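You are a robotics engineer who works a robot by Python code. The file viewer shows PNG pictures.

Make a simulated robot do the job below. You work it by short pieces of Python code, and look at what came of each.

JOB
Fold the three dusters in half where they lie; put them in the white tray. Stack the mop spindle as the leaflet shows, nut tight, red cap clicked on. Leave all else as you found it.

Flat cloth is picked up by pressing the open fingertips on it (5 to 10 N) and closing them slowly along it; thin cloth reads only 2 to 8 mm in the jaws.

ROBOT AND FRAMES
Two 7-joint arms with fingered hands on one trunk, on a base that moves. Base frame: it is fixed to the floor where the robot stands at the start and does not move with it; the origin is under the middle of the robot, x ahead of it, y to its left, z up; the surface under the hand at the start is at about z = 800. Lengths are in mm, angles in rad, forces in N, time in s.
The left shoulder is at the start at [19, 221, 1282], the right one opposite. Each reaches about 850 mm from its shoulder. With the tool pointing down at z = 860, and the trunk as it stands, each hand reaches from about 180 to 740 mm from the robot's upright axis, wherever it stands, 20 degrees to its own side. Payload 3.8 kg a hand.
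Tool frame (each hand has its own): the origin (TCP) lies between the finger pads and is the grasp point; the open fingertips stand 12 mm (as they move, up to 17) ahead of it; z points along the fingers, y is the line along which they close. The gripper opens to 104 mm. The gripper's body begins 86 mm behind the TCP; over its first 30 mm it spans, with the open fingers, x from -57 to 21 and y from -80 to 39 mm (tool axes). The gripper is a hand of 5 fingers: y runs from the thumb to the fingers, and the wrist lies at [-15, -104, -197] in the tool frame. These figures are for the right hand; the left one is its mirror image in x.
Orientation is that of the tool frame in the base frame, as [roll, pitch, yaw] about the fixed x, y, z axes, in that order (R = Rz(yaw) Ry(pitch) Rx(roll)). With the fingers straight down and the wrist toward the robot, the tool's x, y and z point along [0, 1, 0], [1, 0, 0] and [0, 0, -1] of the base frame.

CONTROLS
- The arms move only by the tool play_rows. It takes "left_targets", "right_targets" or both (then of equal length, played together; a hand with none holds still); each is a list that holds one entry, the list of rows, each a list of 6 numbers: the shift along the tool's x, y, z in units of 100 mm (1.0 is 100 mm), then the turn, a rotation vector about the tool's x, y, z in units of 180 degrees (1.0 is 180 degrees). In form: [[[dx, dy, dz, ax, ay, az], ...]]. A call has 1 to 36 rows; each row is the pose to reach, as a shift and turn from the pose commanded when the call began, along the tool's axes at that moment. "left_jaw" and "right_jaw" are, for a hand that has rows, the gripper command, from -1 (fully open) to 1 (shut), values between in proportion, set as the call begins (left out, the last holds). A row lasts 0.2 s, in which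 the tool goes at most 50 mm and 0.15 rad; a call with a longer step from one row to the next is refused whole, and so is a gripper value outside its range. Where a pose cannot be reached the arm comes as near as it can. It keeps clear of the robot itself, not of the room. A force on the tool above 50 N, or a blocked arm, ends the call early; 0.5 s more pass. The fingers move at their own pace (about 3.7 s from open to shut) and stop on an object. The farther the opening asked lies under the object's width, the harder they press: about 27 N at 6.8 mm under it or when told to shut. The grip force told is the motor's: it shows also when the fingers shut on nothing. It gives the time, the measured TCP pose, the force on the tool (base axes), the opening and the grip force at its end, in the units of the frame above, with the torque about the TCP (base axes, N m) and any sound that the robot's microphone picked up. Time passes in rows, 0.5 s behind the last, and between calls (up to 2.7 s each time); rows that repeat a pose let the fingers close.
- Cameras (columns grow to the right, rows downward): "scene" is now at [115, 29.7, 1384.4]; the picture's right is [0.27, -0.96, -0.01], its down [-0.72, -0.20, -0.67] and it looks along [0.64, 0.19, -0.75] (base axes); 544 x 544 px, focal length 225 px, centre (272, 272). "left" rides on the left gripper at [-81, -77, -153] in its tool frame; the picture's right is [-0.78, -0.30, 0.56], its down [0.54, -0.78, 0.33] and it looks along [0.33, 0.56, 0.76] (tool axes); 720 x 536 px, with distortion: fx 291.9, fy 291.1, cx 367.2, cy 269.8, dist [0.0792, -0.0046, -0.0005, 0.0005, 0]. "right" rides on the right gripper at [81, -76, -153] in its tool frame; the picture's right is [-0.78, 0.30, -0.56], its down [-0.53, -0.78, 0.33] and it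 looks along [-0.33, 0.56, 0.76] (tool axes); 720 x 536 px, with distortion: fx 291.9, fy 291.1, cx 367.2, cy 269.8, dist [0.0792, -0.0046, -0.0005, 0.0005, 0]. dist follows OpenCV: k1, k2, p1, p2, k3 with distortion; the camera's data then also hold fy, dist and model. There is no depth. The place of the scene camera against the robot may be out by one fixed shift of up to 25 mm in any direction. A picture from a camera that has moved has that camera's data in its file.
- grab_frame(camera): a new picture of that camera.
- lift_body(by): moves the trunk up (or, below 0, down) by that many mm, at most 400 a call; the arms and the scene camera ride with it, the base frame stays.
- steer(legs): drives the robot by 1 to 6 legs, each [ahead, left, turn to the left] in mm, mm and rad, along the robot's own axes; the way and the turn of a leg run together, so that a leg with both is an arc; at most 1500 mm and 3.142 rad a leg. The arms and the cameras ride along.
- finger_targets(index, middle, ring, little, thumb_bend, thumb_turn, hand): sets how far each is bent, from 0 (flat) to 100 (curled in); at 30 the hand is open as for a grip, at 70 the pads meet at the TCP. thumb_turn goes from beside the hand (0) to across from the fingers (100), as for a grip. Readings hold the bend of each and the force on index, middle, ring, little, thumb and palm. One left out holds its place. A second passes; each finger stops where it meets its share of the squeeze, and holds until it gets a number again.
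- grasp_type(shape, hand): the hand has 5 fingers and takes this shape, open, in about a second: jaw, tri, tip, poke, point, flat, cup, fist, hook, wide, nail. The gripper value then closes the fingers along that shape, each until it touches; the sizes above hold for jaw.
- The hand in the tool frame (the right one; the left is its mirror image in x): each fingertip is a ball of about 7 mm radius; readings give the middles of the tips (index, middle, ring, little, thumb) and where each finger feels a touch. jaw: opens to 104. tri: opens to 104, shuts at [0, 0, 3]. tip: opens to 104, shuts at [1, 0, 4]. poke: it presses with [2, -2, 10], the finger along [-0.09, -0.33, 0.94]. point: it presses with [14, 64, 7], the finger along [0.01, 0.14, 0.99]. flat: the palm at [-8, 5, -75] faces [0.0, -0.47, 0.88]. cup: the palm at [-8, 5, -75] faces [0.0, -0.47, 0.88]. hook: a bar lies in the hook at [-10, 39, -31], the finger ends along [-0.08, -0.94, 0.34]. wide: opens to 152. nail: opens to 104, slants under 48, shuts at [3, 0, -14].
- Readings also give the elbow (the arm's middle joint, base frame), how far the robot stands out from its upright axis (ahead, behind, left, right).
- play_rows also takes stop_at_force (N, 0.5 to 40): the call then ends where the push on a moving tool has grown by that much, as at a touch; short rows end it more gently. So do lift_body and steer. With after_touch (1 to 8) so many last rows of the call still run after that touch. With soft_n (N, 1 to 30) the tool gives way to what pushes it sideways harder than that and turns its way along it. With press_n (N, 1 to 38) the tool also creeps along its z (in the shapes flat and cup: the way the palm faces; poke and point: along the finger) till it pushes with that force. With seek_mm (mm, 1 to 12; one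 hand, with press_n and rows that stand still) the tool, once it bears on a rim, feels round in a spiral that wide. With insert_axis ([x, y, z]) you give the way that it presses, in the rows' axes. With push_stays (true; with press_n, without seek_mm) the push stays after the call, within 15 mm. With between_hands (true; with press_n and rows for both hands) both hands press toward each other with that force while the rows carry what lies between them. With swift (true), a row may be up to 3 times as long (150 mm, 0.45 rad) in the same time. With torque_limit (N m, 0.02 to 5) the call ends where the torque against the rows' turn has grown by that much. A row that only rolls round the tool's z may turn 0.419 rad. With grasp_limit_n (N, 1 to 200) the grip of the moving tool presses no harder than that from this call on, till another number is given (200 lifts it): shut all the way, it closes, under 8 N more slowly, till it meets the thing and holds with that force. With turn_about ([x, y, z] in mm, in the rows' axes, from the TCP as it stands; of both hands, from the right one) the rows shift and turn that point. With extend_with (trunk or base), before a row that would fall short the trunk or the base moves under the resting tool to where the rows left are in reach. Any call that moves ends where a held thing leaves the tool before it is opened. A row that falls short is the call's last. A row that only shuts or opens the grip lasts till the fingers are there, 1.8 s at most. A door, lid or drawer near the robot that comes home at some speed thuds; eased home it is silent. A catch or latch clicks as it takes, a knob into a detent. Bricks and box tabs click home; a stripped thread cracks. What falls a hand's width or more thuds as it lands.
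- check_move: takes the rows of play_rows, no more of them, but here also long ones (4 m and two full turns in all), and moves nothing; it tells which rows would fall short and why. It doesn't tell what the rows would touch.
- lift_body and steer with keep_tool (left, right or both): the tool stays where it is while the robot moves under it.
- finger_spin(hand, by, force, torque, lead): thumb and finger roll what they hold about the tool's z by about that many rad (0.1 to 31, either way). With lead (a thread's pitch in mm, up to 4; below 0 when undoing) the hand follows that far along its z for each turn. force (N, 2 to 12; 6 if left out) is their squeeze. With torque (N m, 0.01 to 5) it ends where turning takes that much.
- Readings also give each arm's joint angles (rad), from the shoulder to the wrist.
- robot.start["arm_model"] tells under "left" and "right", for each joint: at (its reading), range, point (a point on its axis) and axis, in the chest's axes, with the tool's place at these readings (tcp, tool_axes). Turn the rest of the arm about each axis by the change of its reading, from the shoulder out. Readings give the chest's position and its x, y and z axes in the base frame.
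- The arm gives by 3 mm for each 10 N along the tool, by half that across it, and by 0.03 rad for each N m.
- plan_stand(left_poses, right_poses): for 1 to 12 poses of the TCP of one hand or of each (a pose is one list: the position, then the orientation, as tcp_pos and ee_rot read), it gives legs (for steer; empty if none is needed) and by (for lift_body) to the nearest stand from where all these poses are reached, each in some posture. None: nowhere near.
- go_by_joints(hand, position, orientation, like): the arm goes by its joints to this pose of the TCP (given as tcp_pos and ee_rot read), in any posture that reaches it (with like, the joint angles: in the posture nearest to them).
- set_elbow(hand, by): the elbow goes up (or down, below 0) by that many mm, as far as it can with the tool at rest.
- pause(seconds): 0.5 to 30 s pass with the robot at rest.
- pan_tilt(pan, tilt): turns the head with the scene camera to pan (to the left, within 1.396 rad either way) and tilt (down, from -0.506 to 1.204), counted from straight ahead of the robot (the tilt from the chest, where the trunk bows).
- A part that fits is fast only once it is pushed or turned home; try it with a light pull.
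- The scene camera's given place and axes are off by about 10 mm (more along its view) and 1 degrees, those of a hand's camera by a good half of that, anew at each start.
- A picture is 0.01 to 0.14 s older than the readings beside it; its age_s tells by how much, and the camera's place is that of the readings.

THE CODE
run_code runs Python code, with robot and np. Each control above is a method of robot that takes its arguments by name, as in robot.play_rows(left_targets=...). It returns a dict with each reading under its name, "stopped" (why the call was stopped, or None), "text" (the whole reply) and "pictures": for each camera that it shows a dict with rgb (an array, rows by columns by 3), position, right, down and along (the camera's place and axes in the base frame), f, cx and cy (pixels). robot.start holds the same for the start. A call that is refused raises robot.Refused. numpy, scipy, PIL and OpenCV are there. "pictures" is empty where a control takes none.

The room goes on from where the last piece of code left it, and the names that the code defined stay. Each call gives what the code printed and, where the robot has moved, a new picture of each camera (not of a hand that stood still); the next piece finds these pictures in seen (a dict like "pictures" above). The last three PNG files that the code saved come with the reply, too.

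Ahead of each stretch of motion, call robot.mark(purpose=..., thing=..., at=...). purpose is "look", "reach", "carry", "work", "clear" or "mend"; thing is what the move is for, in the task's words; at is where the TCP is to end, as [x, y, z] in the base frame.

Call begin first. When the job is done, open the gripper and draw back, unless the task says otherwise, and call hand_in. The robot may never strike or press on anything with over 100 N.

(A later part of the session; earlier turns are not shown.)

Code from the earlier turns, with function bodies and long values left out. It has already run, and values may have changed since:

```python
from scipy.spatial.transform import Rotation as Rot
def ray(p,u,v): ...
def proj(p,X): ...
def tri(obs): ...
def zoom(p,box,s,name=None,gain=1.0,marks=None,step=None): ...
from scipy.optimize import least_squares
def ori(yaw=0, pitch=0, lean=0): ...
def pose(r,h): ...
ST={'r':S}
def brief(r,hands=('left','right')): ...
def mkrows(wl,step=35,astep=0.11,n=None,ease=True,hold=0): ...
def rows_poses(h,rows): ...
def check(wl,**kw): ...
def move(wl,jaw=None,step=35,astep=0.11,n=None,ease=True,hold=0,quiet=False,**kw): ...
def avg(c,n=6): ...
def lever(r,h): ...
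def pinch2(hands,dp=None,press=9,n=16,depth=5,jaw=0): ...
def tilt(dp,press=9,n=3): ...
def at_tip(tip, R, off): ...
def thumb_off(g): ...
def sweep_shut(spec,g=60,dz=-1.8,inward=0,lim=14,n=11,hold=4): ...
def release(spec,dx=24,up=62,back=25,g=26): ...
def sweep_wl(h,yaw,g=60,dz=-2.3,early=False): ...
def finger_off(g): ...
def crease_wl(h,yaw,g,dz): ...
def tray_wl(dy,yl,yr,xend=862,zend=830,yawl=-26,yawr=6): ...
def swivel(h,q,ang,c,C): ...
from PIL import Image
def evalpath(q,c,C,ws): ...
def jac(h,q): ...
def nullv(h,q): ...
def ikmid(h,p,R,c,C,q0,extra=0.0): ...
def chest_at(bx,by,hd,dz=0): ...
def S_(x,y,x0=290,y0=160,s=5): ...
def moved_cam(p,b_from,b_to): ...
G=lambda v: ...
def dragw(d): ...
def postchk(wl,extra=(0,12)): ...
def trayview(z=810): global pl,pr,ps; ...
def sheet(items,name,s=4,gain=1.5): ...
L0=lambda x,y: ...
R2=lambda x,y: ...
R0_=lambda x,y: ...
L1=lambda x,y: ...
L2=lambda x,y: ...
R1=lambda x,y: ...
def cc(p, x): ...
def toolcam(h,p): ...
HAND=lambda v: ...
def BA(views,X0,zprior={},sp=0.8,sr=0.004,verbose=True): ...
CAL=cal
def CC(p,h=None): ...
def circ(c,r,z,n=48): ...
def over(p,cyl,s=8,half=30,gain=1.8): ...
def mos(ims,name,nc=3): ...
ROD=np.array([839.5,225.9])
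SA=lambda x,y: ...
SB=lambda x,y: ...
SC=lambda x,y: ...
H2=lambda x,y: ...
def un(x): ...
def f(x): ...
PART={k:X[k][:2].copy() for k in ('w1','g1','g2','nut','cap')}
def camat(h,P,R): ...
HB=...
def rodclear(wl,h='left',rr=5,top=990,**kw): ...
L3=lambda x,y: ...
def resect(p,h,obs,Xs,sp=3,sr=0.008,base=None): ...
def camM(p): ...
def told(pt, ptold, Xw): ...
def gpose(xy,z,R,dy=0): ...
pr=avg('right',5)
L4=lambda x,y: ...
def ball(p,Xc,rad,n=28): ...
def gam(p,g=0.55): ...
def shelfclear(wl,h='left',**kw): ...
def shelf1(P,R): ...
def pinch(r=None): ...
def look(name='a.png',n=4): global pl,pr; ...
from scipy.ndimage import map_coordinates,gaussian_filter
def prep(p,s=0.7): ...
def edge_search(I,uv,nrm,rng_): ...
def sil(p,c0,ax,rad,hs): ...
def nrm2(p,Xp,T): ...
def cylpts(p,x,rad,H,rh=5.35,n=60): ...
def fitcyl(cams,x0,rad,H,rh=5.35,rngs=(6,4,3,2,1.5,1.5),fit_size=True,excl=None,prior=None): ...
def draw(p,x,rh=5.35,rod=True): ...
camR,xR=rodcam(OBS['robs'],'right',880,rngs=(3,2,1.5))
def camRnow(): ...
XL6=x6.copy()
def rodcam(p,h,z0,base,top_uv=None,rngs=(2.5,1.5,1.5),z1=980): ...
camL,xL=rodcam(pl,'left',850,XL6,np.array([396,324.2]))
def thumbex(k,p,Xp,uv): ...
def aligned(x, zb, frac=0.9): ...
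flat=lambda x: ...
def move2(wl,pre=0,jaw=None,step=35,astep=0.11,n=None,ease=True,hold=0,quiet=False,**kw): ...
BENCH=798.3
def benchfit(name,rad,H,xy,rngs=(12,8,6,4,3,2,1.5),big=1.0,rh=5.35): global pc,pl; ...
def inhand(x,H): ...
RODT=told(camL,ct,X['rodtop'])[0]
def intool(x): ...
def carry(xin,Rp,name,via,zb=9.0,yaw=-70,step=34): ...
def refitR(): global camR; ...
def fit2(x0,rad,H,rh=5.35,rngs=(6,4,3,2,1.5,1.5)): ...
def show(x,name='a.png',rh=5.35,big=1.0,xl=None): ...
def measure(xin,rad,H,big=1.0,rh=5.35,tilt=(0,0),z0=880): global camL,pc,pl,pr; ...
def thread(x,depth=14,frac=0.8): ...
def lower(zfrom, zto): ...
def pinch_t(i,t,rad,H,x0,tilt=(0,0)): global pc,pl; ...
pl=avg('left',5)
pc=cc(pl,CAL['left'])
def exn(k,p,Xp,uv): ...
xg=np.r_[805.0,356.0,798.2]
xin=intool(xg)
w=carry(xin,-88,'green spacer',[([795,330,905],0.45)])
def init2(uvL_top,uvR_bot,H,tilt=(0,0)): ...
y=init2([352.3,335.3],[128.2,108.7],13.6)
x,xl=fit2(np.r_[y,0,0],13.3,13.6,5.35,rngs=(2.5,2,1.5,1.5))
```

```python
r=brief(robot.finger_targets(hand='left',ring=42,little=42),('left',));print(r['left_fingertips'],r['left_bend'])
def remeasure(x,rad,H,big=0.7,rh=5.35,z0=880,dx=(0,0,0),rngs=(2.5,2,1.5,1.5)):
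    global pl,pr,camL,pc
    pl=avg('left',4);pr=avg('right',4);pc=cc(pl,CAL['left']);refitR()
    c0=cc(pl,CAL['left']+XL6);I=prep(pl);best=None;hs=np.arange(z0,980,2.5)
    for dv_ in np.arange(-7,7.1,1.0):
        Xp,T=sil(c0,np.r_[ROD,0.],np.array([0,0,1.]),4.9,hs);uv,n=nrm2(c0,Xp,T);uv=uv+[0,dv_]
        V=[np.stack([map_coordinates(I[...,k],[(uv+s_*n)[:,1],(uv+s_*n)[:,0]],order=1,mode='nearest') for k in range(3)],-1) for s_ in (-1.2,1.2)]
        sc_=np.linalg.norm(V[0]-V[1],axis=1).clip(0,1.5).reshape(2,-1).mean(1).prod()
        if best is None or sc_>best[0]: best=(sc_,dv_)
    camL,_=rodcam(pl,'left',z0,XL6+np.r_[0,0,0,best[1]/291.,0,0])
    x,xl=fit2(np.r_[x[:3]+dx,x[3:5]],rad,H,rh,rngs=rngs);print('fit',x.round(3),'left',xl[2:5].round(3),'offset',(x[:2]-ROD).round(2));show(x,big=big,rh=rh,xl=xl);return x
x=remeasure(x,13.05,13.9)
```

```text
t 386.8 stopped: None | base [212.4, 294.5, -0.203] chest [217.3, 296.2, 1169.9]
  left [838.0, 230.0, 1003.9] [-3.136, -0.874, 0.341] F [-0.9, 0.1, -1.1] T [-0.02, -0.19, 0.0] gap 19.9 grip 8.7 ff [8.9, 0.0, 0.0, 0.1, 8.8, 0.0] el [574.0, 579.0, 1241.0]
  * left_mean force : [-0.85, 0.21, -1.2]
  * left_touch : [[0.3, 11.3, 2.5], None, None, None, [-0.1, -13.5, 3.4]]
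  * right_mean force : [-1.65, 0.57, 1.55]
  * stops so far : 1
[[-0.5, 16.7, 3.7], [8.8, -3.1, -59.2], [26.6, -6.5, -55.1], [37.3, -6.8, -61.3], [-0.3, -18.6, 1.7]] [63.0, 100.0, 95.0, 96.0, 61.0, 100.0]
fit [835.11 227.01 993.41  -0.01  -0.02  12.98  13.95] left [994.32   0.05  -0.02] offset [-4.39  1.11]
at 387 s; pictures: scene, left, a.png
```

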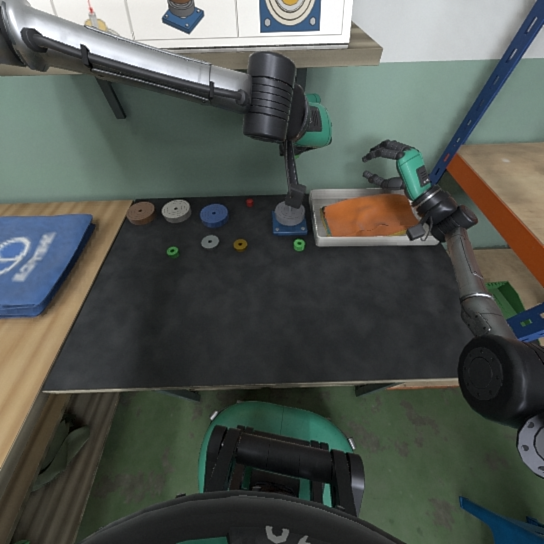

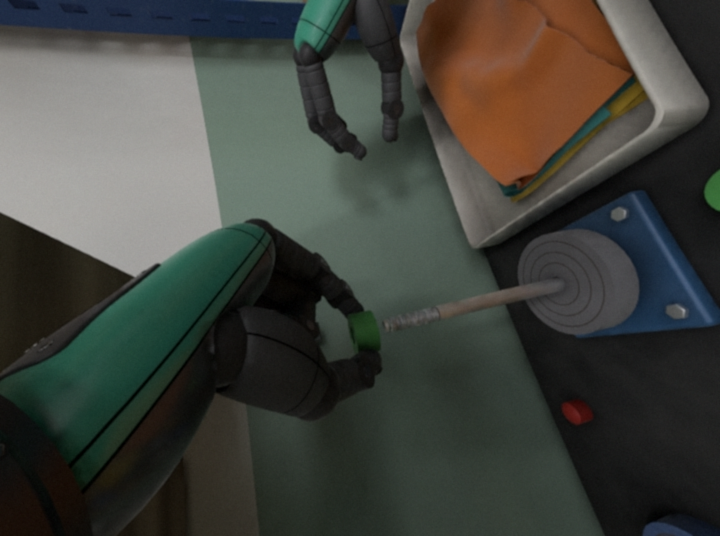

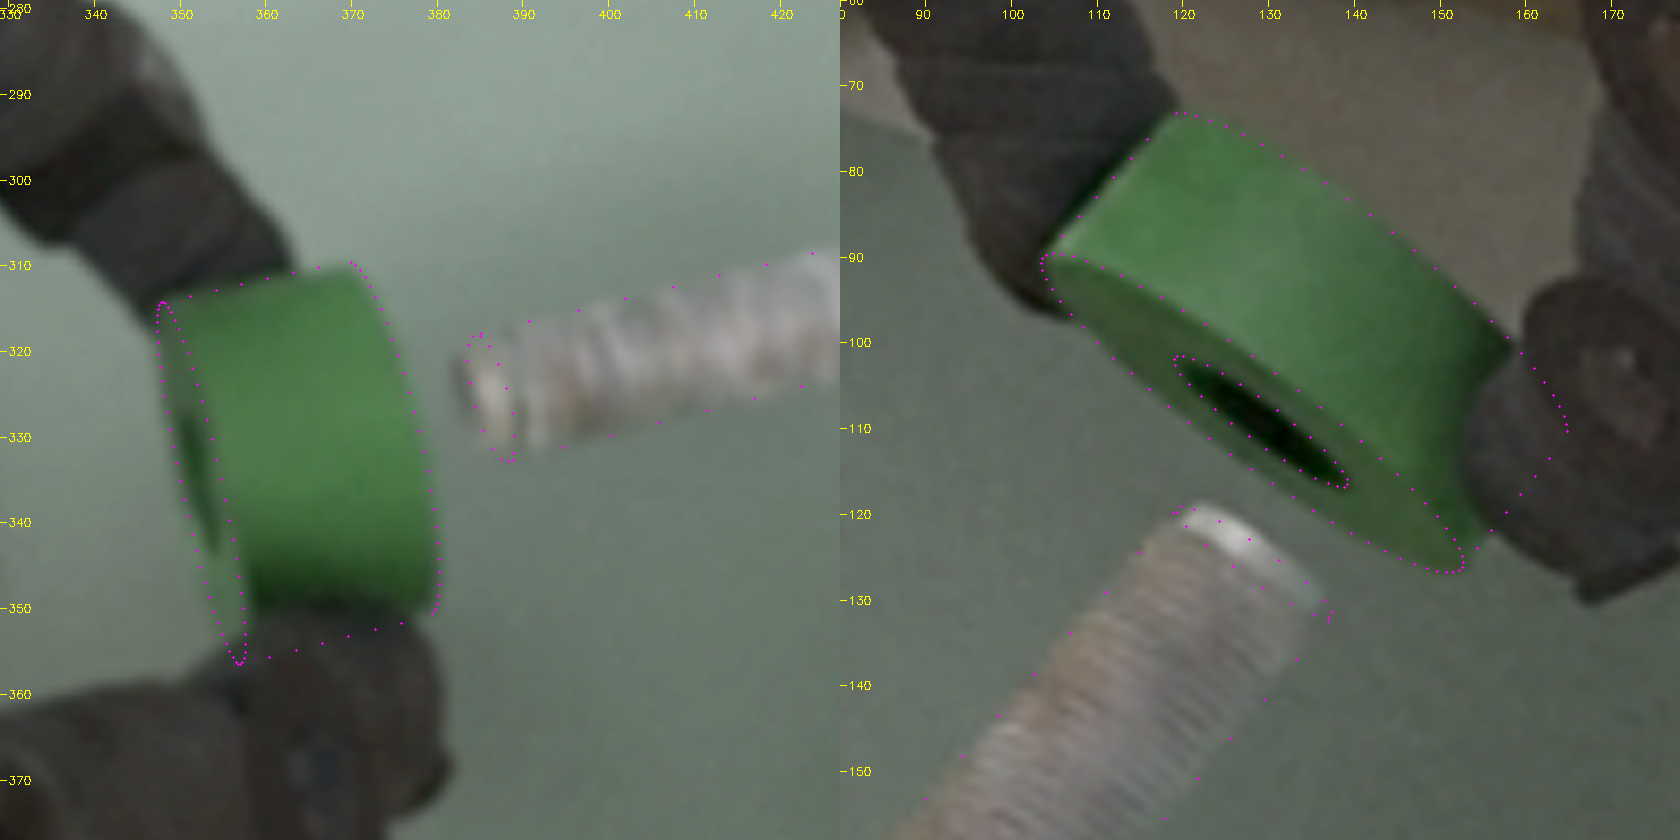

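```python
g=robot.grab_frame(camera='right');print(list(g.keys()));print(g['text'][:1500]);print(r['text'][:2500])
zoom(gam(g['pictures']['right'],0.7),(20,0,260,180),4,'b.png',1.2)
```

```text
['stopped', 'text', 'taken', 'pictures']
taken
time: 386.8
left_tcp_pos: [838.0, 230.0, 1003.9]
left_ee_rot: [-3.136, -0.874, 0.341]
left_wrist_force: [-0.9, 0.1, -1.1]
left_mean force: [-0.85, 0.21, -1.2]
left_ft_torque: [-0.02, -0.19, 0.0]
left_finger_gap: 19.9
left_finger_force: 8.7
left_shape: fingers
left_bend: [63.0, 100.0, 95.0, 96.0, 61.0, 100.0]
left_finger forces: [8.9, 0.0, 0.0, 0.1, 8.8, 0.0]
left_fingertips: [[-0.5, 16.7, 3.7], [8.8, -3.1, -59.2], [26.6, -6.5, -55.1], [37.3, -6.8, -61.3], [-0.3, -18.6, 1.7]]
left_touch: [[0.3, 11.3, 2.5], -, -, -, [-0.1, -13.5, 3.4]]
left_joint angles: [2.032, 0.543, -2.028, 1.801, 0.672, -0.859, 0.44]
left_elbow: [574.0, 579.0, 1241.0]
right_tcp_pos: [885.3, 37.7, 932.0]
right_ee_rot: [1.915, -0.07, 2.203]
right_wrist_force: [-1.6, 0.6, 1.5]
right_mean force: [-1.65, 0.57, 1.55]
right_ft_torque: [-0.12, 0.26, -0.19]
right_finger_gap: 20.0
right_finger_force: 0.1
right_shape: jaw
right_bend: [63.0, 62.0, 63.0, 62.0, 63.0, 100.0]
right_finger forces: [0.0, 0.1, 0.0, 0.0, 0.0, 0.1]
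right_fingertips: [[6.0, 16.9, 4.2], [-11.0, 16.8, 3.9], [-27.2, 16.9, 0.5], [-42.3, 20.5, -12.8], [-0.2, -18.2, 2.9]]
right_joint angles: [0.803, 0.091, 0.086, 0.794, 2.009, -1.004, -1.812]
right_elbow: [408.1, 2.0, 959.0]
trunk travel left (down, up): [-242.0, 214.0]
robot x, y, heading: [212.4, 294.5, -0.203]
stands out: [750.0, 360.0, 420.0, 350.0]
chest position: [217.3, 296.2, 1169.9]
chest axes: [[0.9724, -0.1994, -0.1214], [0.2009, 0.9796, 0.0], [0.1189, -0.0244, 0.9926]]
head pan, tilt: [0.152, 0.85]
stops so far: 1
at 387 s; pictures: b.png
```

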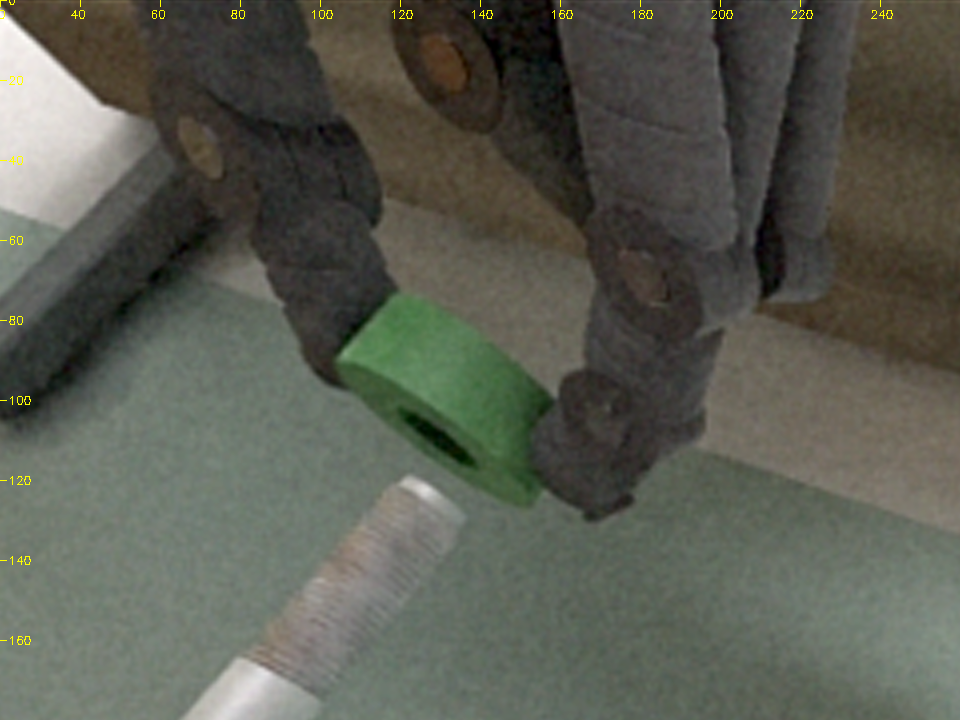

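```python
Pa,Ra=aligned(x,990.5,0.5);r=move({'left':[(Pa,Ra)]},n=2);print(Pa,r['left_fingertips'],r['left_bend'])
P,R=pose(r,'left');x=remeasure(np.r_[ROD,990.5,x[3:5]],13.0,13.9)
```

```text
t 387.5 stopped: None | base [212.4, 294.5, -0.203] chest [217.4, 296.2, 1169.9]
  left [842.0, 229.7, 1000.4] [3.136, -0.871, 0.35] F [-0.7, 0.4, -1.2] T [-0.05, -0.18, -0.02] gap 19.9 grip 8.7 ff [8.8, 0.0, 0.0, 0.0, 8.8, 0.1] el [575.0, 579.2, 1237.9]
  * left_touch : [[-0.2, 12.1, 3.2], None, None, None, [0.7, -13.2, 3.4]]
  * left joints allow a turn about the tool's z of : [2.967, -1.92]
  * stops so far : 1
[ 842.45  228.99 1001.  ] [[-0.5, 16.7, 3.7], [8.8, -3.1, -59.2], [27.3, -5.7, -53.8], [36.0, -7.1, -61.1], [-0.3, -18.6, 1.7]] [63.0, 100.0, 94.0, 95.0, 61.0, 100.0]
fit [839.59 226.73 990.53  -0.    -0.01  13.06  13.92] left [991.13   0.05  -0.01] offset [0.09 0.83]
at 388 s; pictures: scene, left, a.png
```

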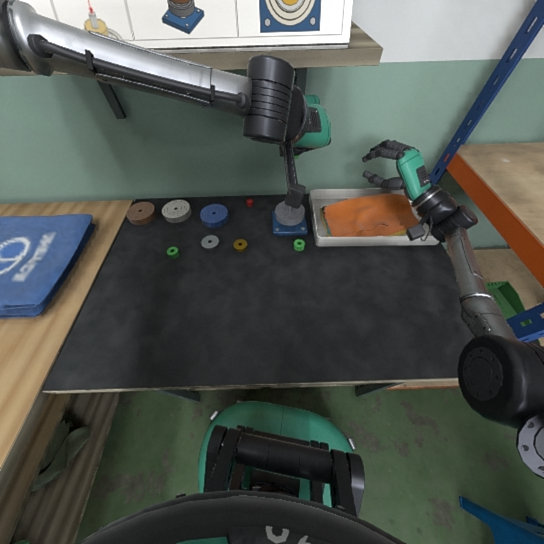

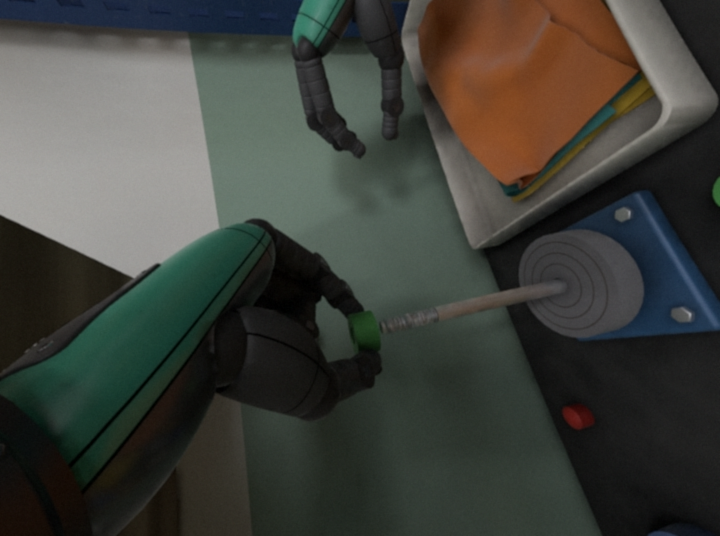

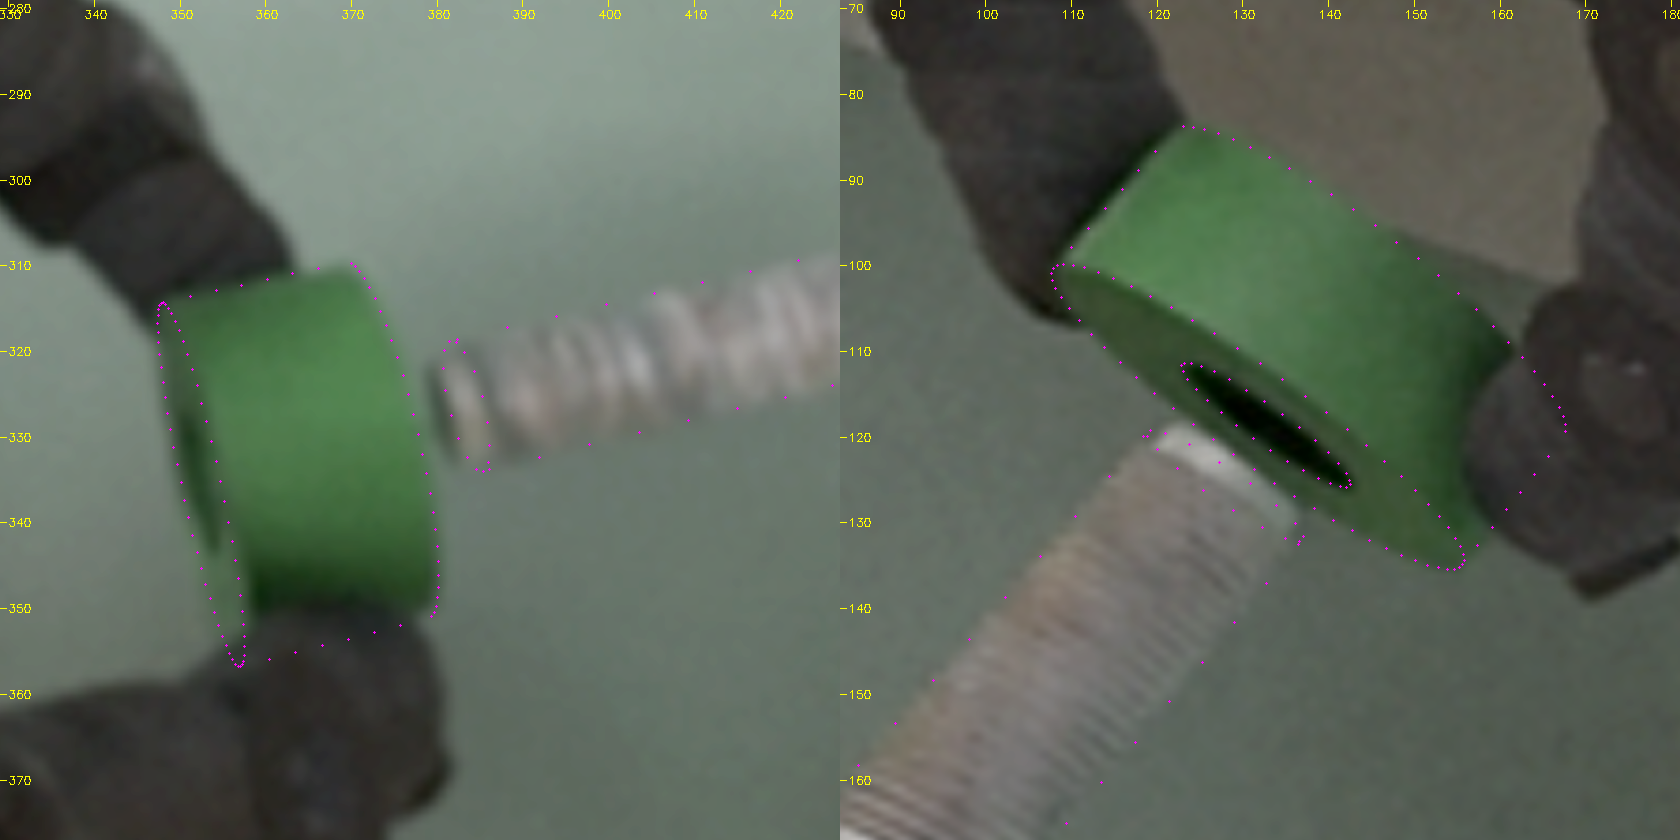

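```python
P,R=pose(ST['r'],'left');off=told(camL,pc,x[:3])[0]-x[:3];print('told-true',off,'cam',camR['position'])
def t2w(t): return P-off+R@np.array(t,float)
mk=[np.r_[ROD,z] for z in np.arange(1000,1110,5)]+[t2w(t) for t in ST['r']['left_fingertips']]
zoom(gam(pr,0.6),(40,0,280,180),5,'b.png',1.3,marks=proj(camR,np.array(mk)))
mk2=[np.r_[ROD,z] for z in np.arange(1000,1110,5)]+[t2w(t) for t in ST['r']['left_fingertips']]
zoom(gam(pl,0.5),(220,240,400,400),6,'a.png',1.5,marks=proj(camL,np.array(mk2)))
print(R.T@(x[:3]+[0,0,7]+off-P))
```

```text
told-true [ 0.63  5.06 -1.74] cam [698.77   1.65 915.07]
[-4.14 -2.58  2.23]
at 388 s; pictures: b.png, a.png
```

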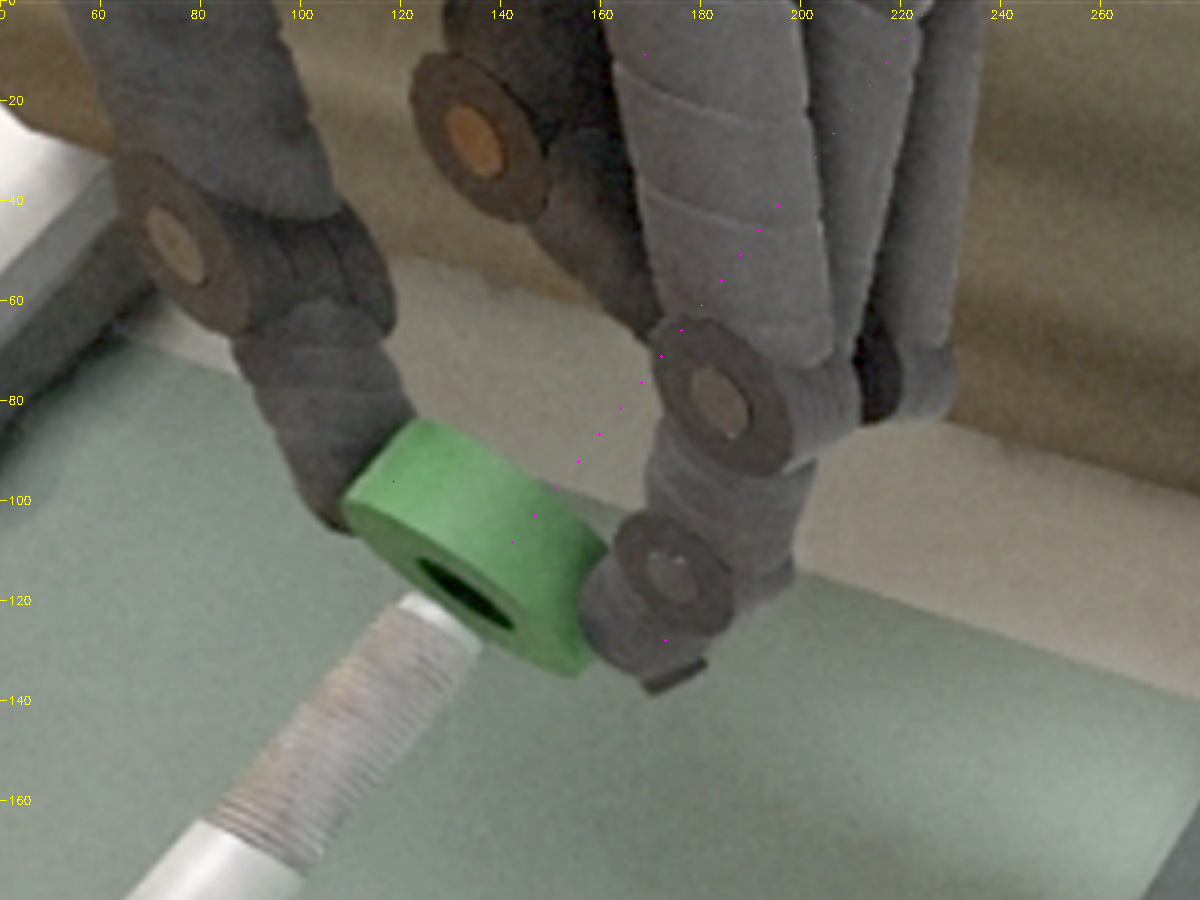

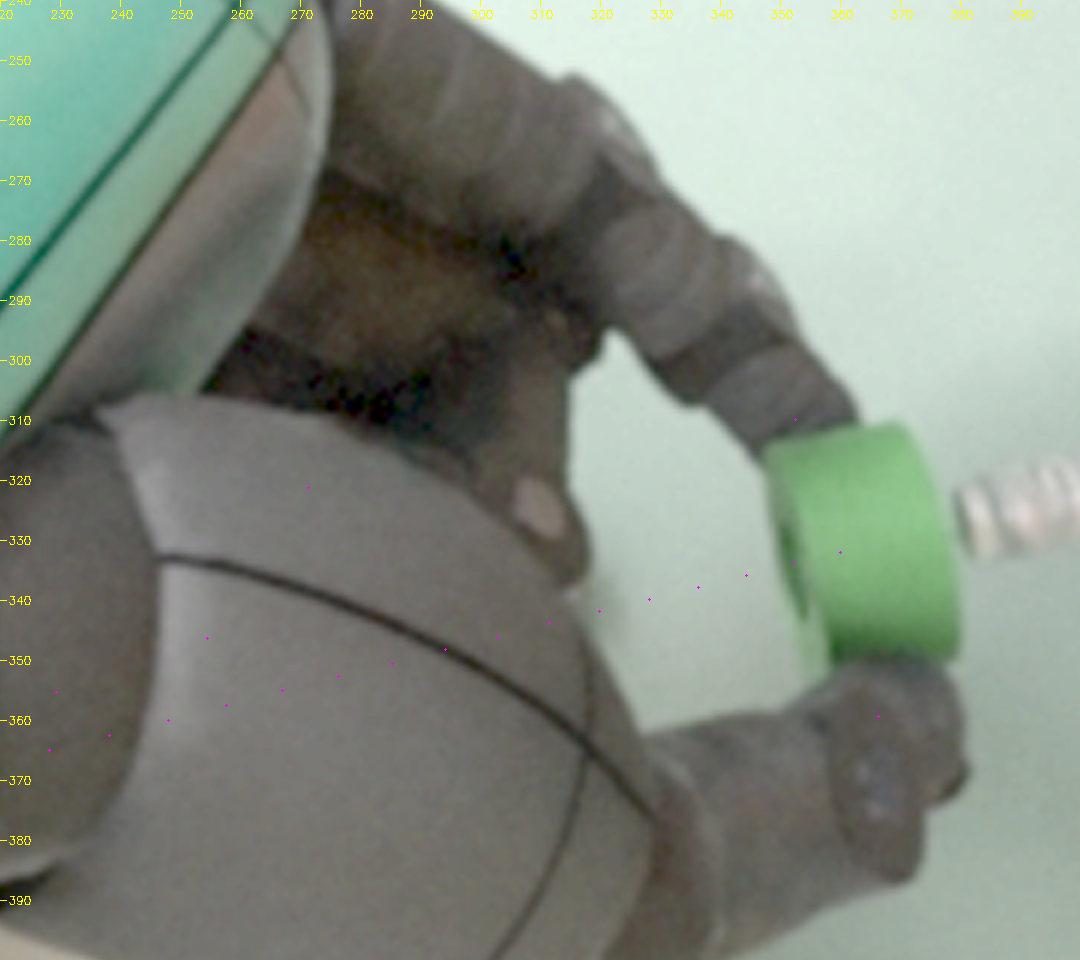

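```python
def w2t(X_): return R.T@(X_+off-P)
Xd,e=tri([(camR,135,28),(camL,310,325)]);print('DIP',Xd.round(1),w2t(Xd).round(1),e,'to rod',np.linalg.norm(Xd[:2]-ROD))
for nm,uv,xs_ in (('idx PIP',(184,80),(-10,-6)),('idx DIP',(174,114),(-9,-6)),('mid DIP',(135,28),(0,3)),('PIP2',(215,73),(3,8,19,24,35))):
    o,d=ray(camR,*uv)
    for xx in xs_:
        o_t=w2t(o);d_t=R.T@d;s=(xx-o_t[0])/d_t[0];Xw=o+s*d;print(nm,xx,(o_t+s*d_t).round(1),Xw.round(1),'to rod %.1f'%np.linalg.norm(Xw[:2]-ROD))
print(w2t(camR['position']))
```

```text
DIP [ 809.4  219.2 1029.7] [  0.5  -5.6 -42.2] [0.1, 0.1] to rod 30.832509512383997
idx PIP -10 [-10.   29.8 -33.5] [ 821.3  185.8 1016.1] to rod 44.0
idx PIP -6 [ -6.   27.1 -32. ] [ 823.9  189.6 1018.2] to rod 39.5
idx DIP -9 [ -9.   23.4 -10.2] [ 836.5  198.  1001.9] to rod 28.0
idx DIP -6 [-6.  21.2 -8.8] [ 838.6  201.1 1003.3] to rod 24.8
mid DIP 0 [ -0.   -5.2 -42.3] [ 809.1  218.7 1029.4] to rod 31.2
mid DIP 3 [  3.   -7.7 -41.4] [ 810.8  221.9 1031.1] to rod 29.0
PIP2 3 [  3.   39.7 -42.3] [ 826.2  177.1 1031.8] to rod 50.6
PIP2 8 [  8.   36.8 -40.8] [ 829.3  181.3 1034.6] to rod 45.7
PIP2 19 [ 19.   30.2 -37.4] [ 836.1  190.8 1040.9] to rod 35.3
PIP2 24 [ 24.   27.3 -35.9] [ 839.2  195.  1043.7] to rod 30.9
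PIP2 35 [ 35.   20.8 -32.6] [ 846.1  204.4 1050. ] to rod 22.4
[-202.13  161.16 -103.98]
at 388 s; pictures: none, as the robot has not moved
```

```python
r=brief(robot.finger_targets(hand='left',ring=35,little=35),('left',));print(r['left_fingertips'],r['left_bend'])
```

```text
t 388.8 stopped: None | base [212.4, 294.5, -0.203] chest [217.3, 296.1, 1169.9]
  left [841.9, 229.7, 1000.6] [3.136, -0.871, 0.35] F [-0.7, 0.5, -1.2] T [-0.06, -0.18, -0.04] gap 19.9 grip 8.2 ff [8.8, 0.0, 0.0, 0.0, 8.8, 0.0] el [575.0, 579.2, 1237.9]
  * left_mean force : [-0.66, 0.44, -1.17]
  * left_touch : [[0.2, 12.5, 2.5], None, None, None, [0.1, -12.9, 3.2]]
  * right_mean force : [-1.62, 0.56, 1.52]
  * stops so far : 1
[[-0.5, 16.7, 3.7], [8.8, -3.1, -59.2], [26.4, -3.0, -44.2], [36.8, -5.9, -51.0], [-0.3, -18.6, 1.7]] [63.0, 100.0, 88.0, 89.0, 61.0, 100.0]
at 389 s; pictures: scene
```

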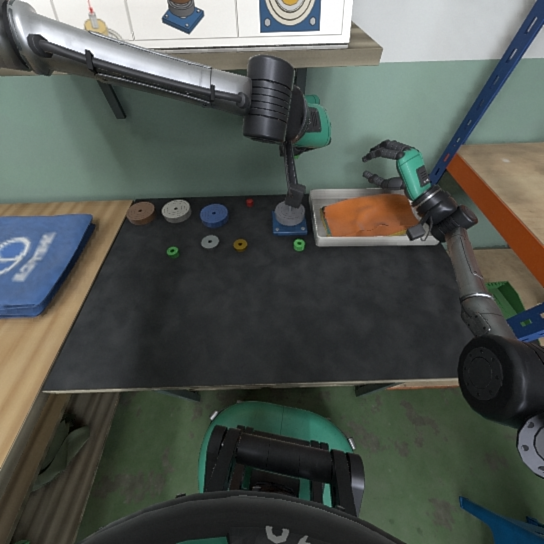

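```python
r=robot.finger_targets(hand='left',ring=100,little=100);ST['r']=r;print(r['left_fingertips'],r['left_bend'],r['left_finger forces'])
P,R=pose(r,'left')
r=move({'left':[(P+[0,-0.8,-2],R),(P+[0,-0.8,-21],R)]},n=4,ease=False,stop_at_force=3);print(r['left_bend'])
look()
```

```text
[[-0.5, 16.7, 3.7], [8.8, -3.1, -59.2], [25.9, -5.9, -49.3], [36.0, -8.3, -57.4], [-0.3, -18.6, 1.7]] [63.0, 100.0, 92.0, 93.0, 61.0, 100.0] [8.8, 0.0, 0.0, 0.1, 8.8, 0.1]
t 391.0 stopped: None | base [212.4, 294.5, -0.203] chest [217.4, 296.2, 1169.9]
  left [842.0, 228.1, 980.0] [3.136, -0.873, 0.35] F [-0.4, 0.2, -0.9] T [-0.02, -0.11, -0.02] gap 19.9 grip 8.7 ff [8.6, 0.0, 0.1, 0.0, 8.7, 0.0] el [579.1, 575.9, 1225.9]
  * left_touch : [[0.5, 11.6, 3.5], None, None, None, [-0.1, -12.3, 1.8]]
  * left joints allow a turn about the tool's z of : [2.967, -2.967]
  * stops so far : 1
[63.0, 100.0, 92.0, 93.0, 61.0, 100.0]
at 391 s; pictures: scene, left, a.png
```

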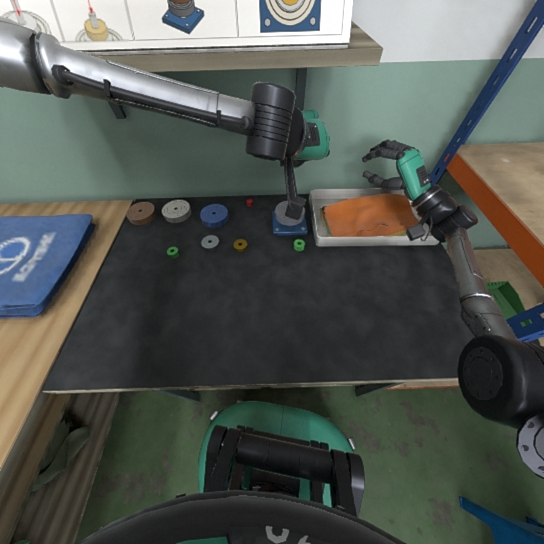

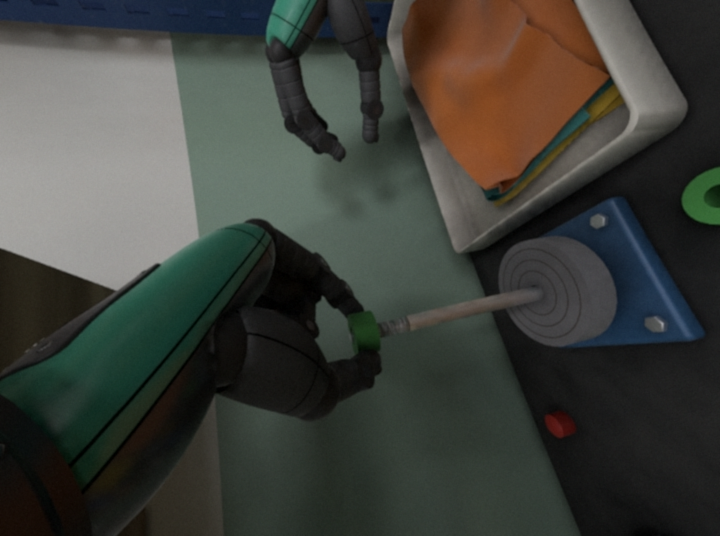

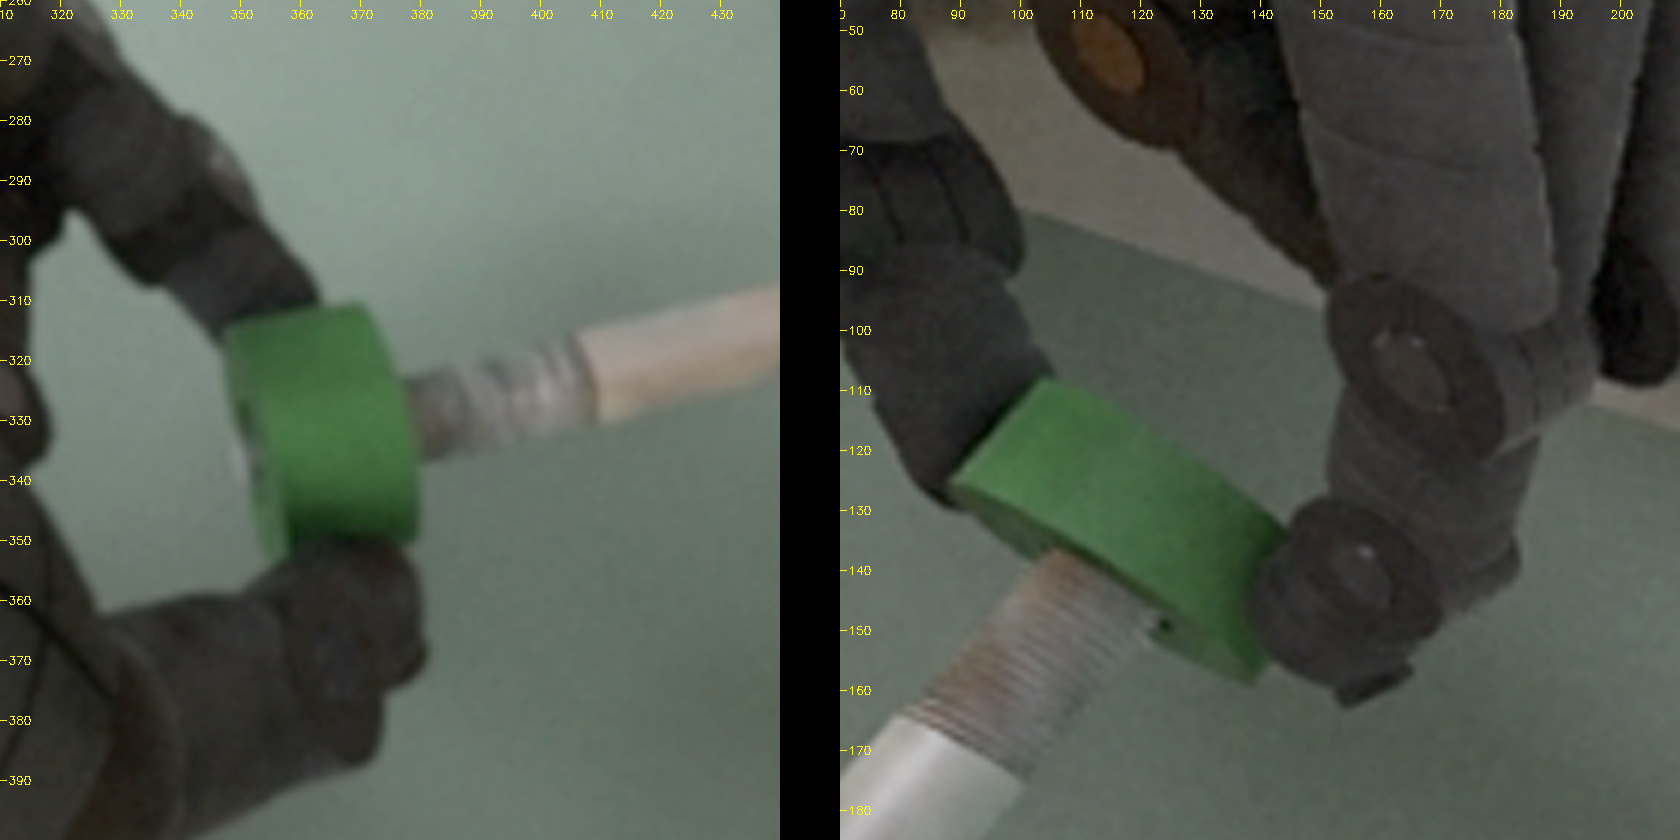

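```python
P,R=pose(ST['r'],'left');pv=np.array([-1,0,2.5]);R2=R@Rot.from_euler('y',10,degrees=True).as_matrix();P2=P+R@pv-R2@pv
robot.mark(purpose="carry",thing="green spacer",at=[842,228,856])
r=move({'left':[(P2+[0,0,-22],R2),(P2+[0,0,-58],R2)]},n=5,ease=False,stop_at_force=4)
look()
```

```text
t 393.8 stopped: None | base [212.4, 294.5, -0.203] chest [217.2, 296.2, 1170.2]
  left [841.7, 228.0, 921.2] [3.141, -1.04, 0.349] F [-0.8, 0.6, -0.8] T [-0.03, -0.17, -0.04] gap 19.9 grip 8.6 ff [8.6, 0.0, 0.0, 0.1, 8.7, 0.0] el [589.1, 557.0, 1184.0]
  * left_touch : [[-0.3, 12.4, 3.0], None, None, None, [1.2, -13.2, 1.7]]
  * left joints allow a turn about the tool's z of : [3.316, -2.967]
  * stops so far : 1
at 394 s; pictures: scene, left, a.png
```

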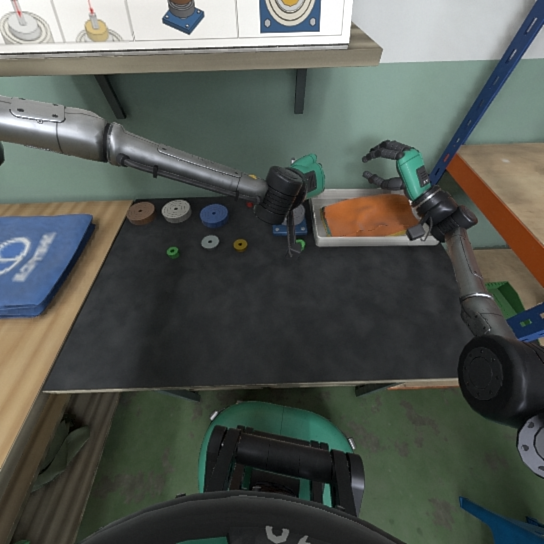

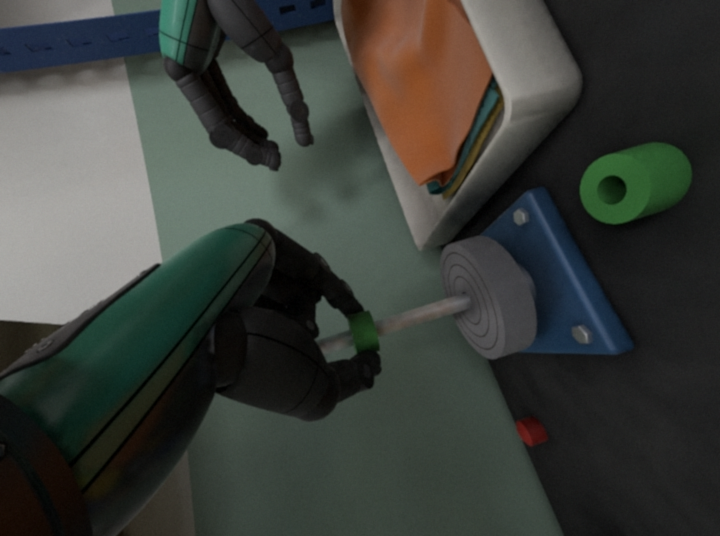

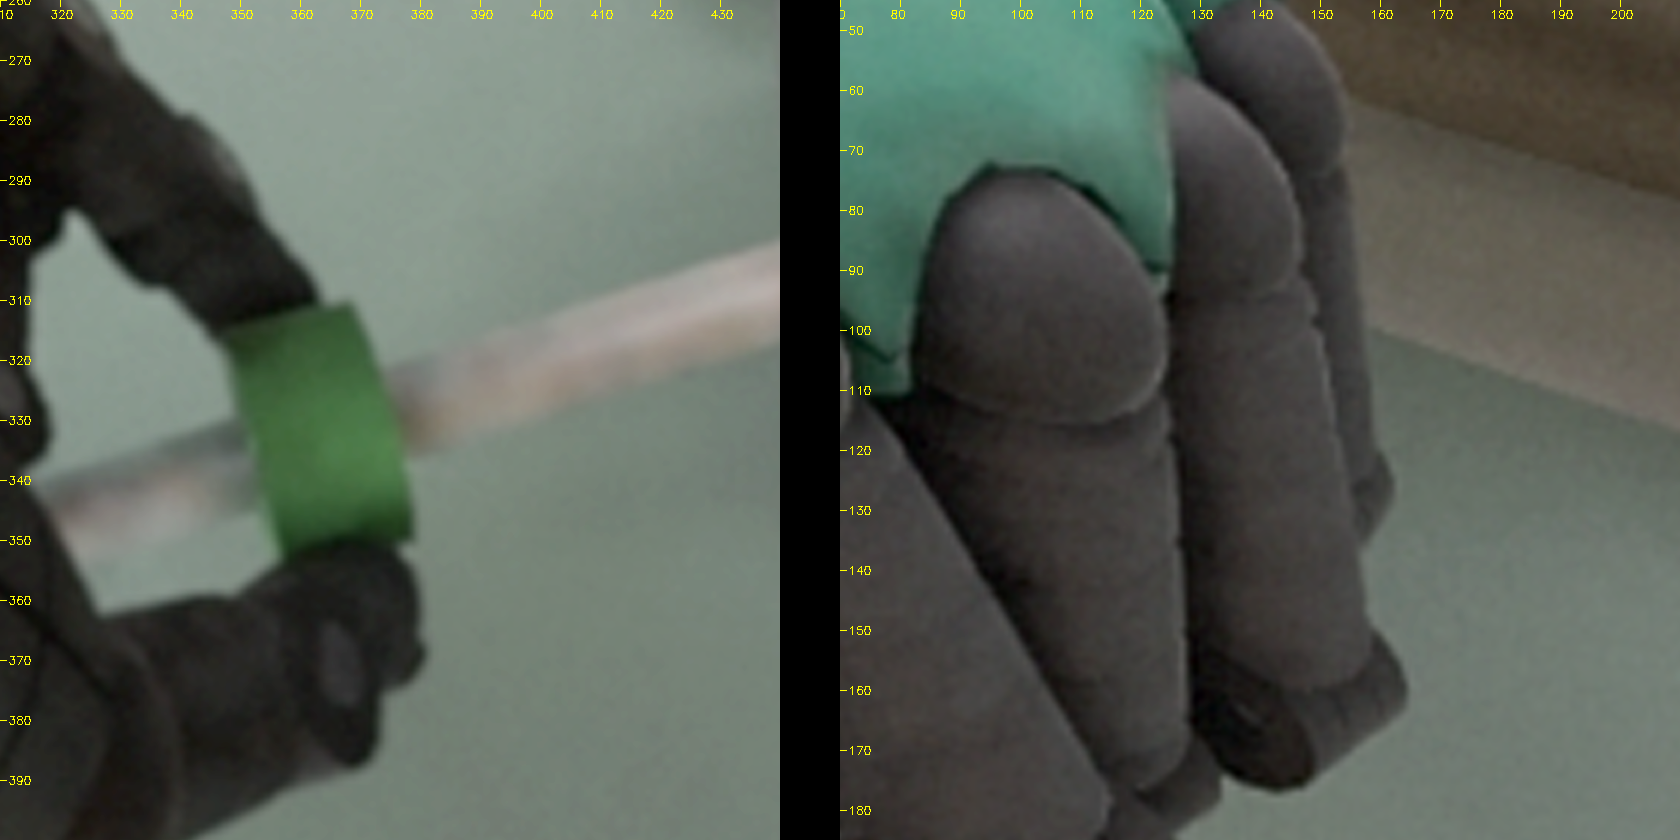

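```python
P0=pose(ST['r'],'left')[0];r=lower(911.6,845.2);print('bottom',911.6+pose(r,'left')[0][2]-P0[2])
pl=avg('left',3);pr=avg('right',3)
mos([zoom(gam(pl,0.6),(310,260,450,400),5,None,1.3),zoom(gam(pr,0.6),(0,250,140,390),5,None,1.1)],'a.png',2)
```

```text
F [-0.2, 1.0, -1.3] None
t 396.1 stopped: stopped in row 3 (left hand): the force on the tool changed by as much as was asked; the commanded pose now lies on the row's line, as far along as the tool got | base [212.4, 294.5, -0.203] chest [216.8, 296.3, 1170.8]
  left [842.0, 228.0, 857.9] [3.137, -1.042, 0.351] F [-0.6, 0.4, 0.1] T [-0.05, -0.18, -0.04] gap 19.9 grip 8.9 ff [8.5, 0.0, 0.0, 0.0, 8.6, 0.0] el [590.0, 543.1, 1145.0]
  * left_touch : [[-0.1, 11.6, 3.7], None, None, None, [0.8, -12.3, 1.7]]
  * left joints allow a turn about the tool's z of : [2.443, -2.443]
  * stops so far : 1
  * stopped in row 3 (left hand) : the force on the tool changed by as much as was asked; the commanded pose now lies on the row's line, as far along as the tool got
bottom 848.3
at 396 s; pictures: scene, left, a.png
```

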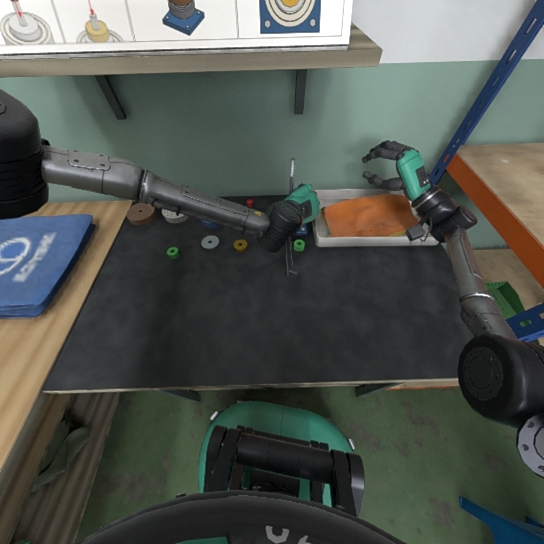

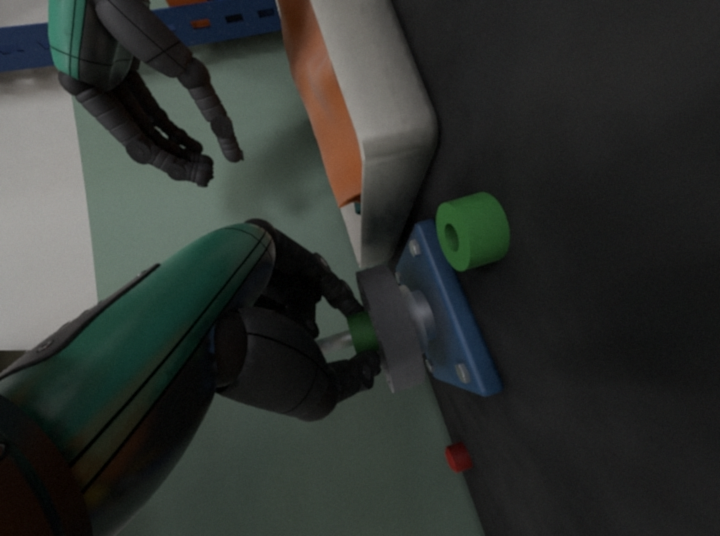

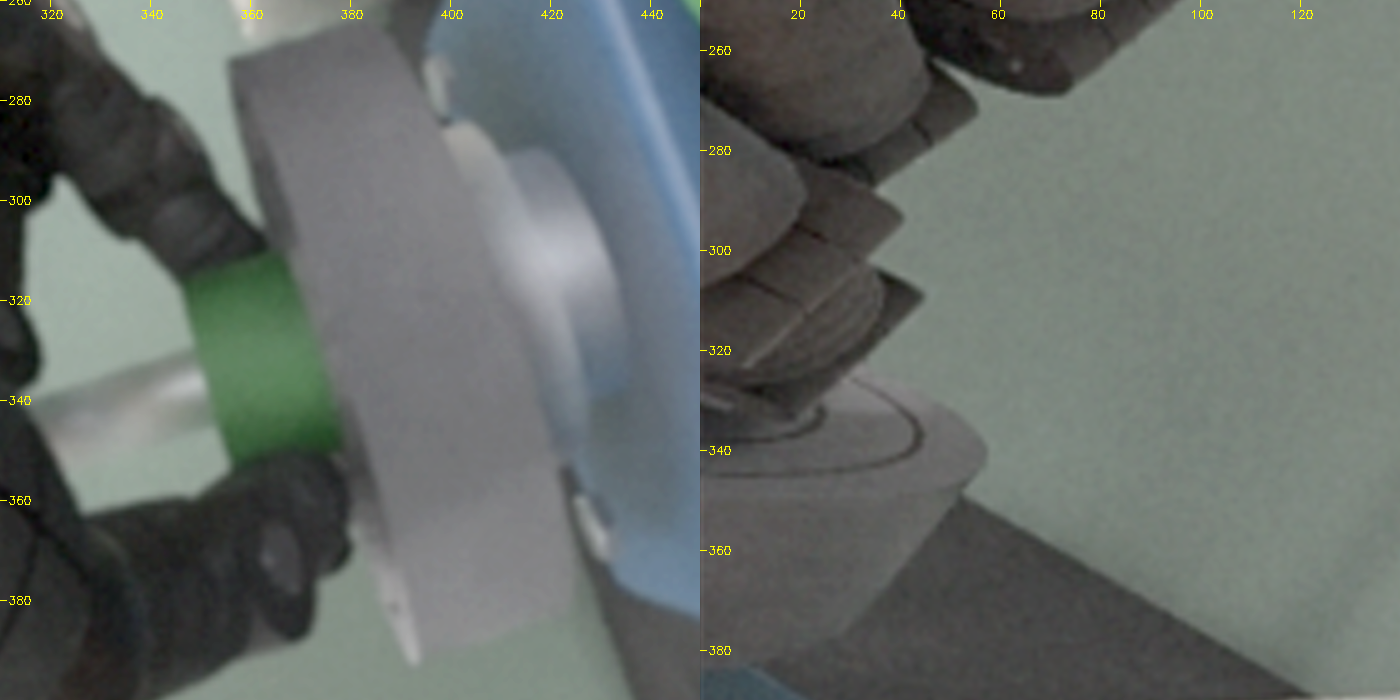

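```python
MID=np.array([0,0,3.])
def leave(P,R,view,Rv,vias):
    Rl=Rot.from_matrix(R);sl=lambda f:(Rot.from_rotvec(f*(Rot.from_matrix(Rv)*Rl.inv()).as_rotvec())*Rl).as_matrix()
    return {'left':[(P+[-20,-7,8],R),(P+[-52,-6,22],sl(0.15))]+[(v,sl(f)) for v,f in vias]+[(view,Rv)]}
P,R=pose(ST['r'],'left');Rg=ori(-50,0,50);Pg=gpose(PART['brown']+[0,3.5],BENCH+11,Rg);view=Pg+[-22,-15,47]
w=leave(P,R,view,Rg,[([772,300,888],0.4),([800,470,885],0.8)]);check(w,step=32)
print([round(rodclear({'left':w['left']},step=32),1)])
rows=rows_poses('left',mkrows(w,step=32)['left'])
print([round(float(np.hypot(*((P_+HB@R_.T)[:,:2]-ROD).T).min())) for P_,R_ in rows])
```

```text
20 rows; every row is in reach
left fingertips at the last pose, as now bent (base frame): [[883.0, 620.0, 855.0], [839.0, 607.0, 901.0], [850.0, 620.0, 908.0], [851.0, 623.0, 921.0], [861.0, 646.0, 856.0]]
  left maxerr 0.0 q [ 1.89  1.32 -2.3   1.74  0.1  -0.46  0.61] elbow [ 450.  757. 1166.] post 444
[np.float64(1.8)]
[3, 11, 15, 25, 11, 34, 52, 75, 97, 118, 138, 160, 184, 208, 231, 254, 275, 293, 310, 324]
at 396 s; pictures: scene
```

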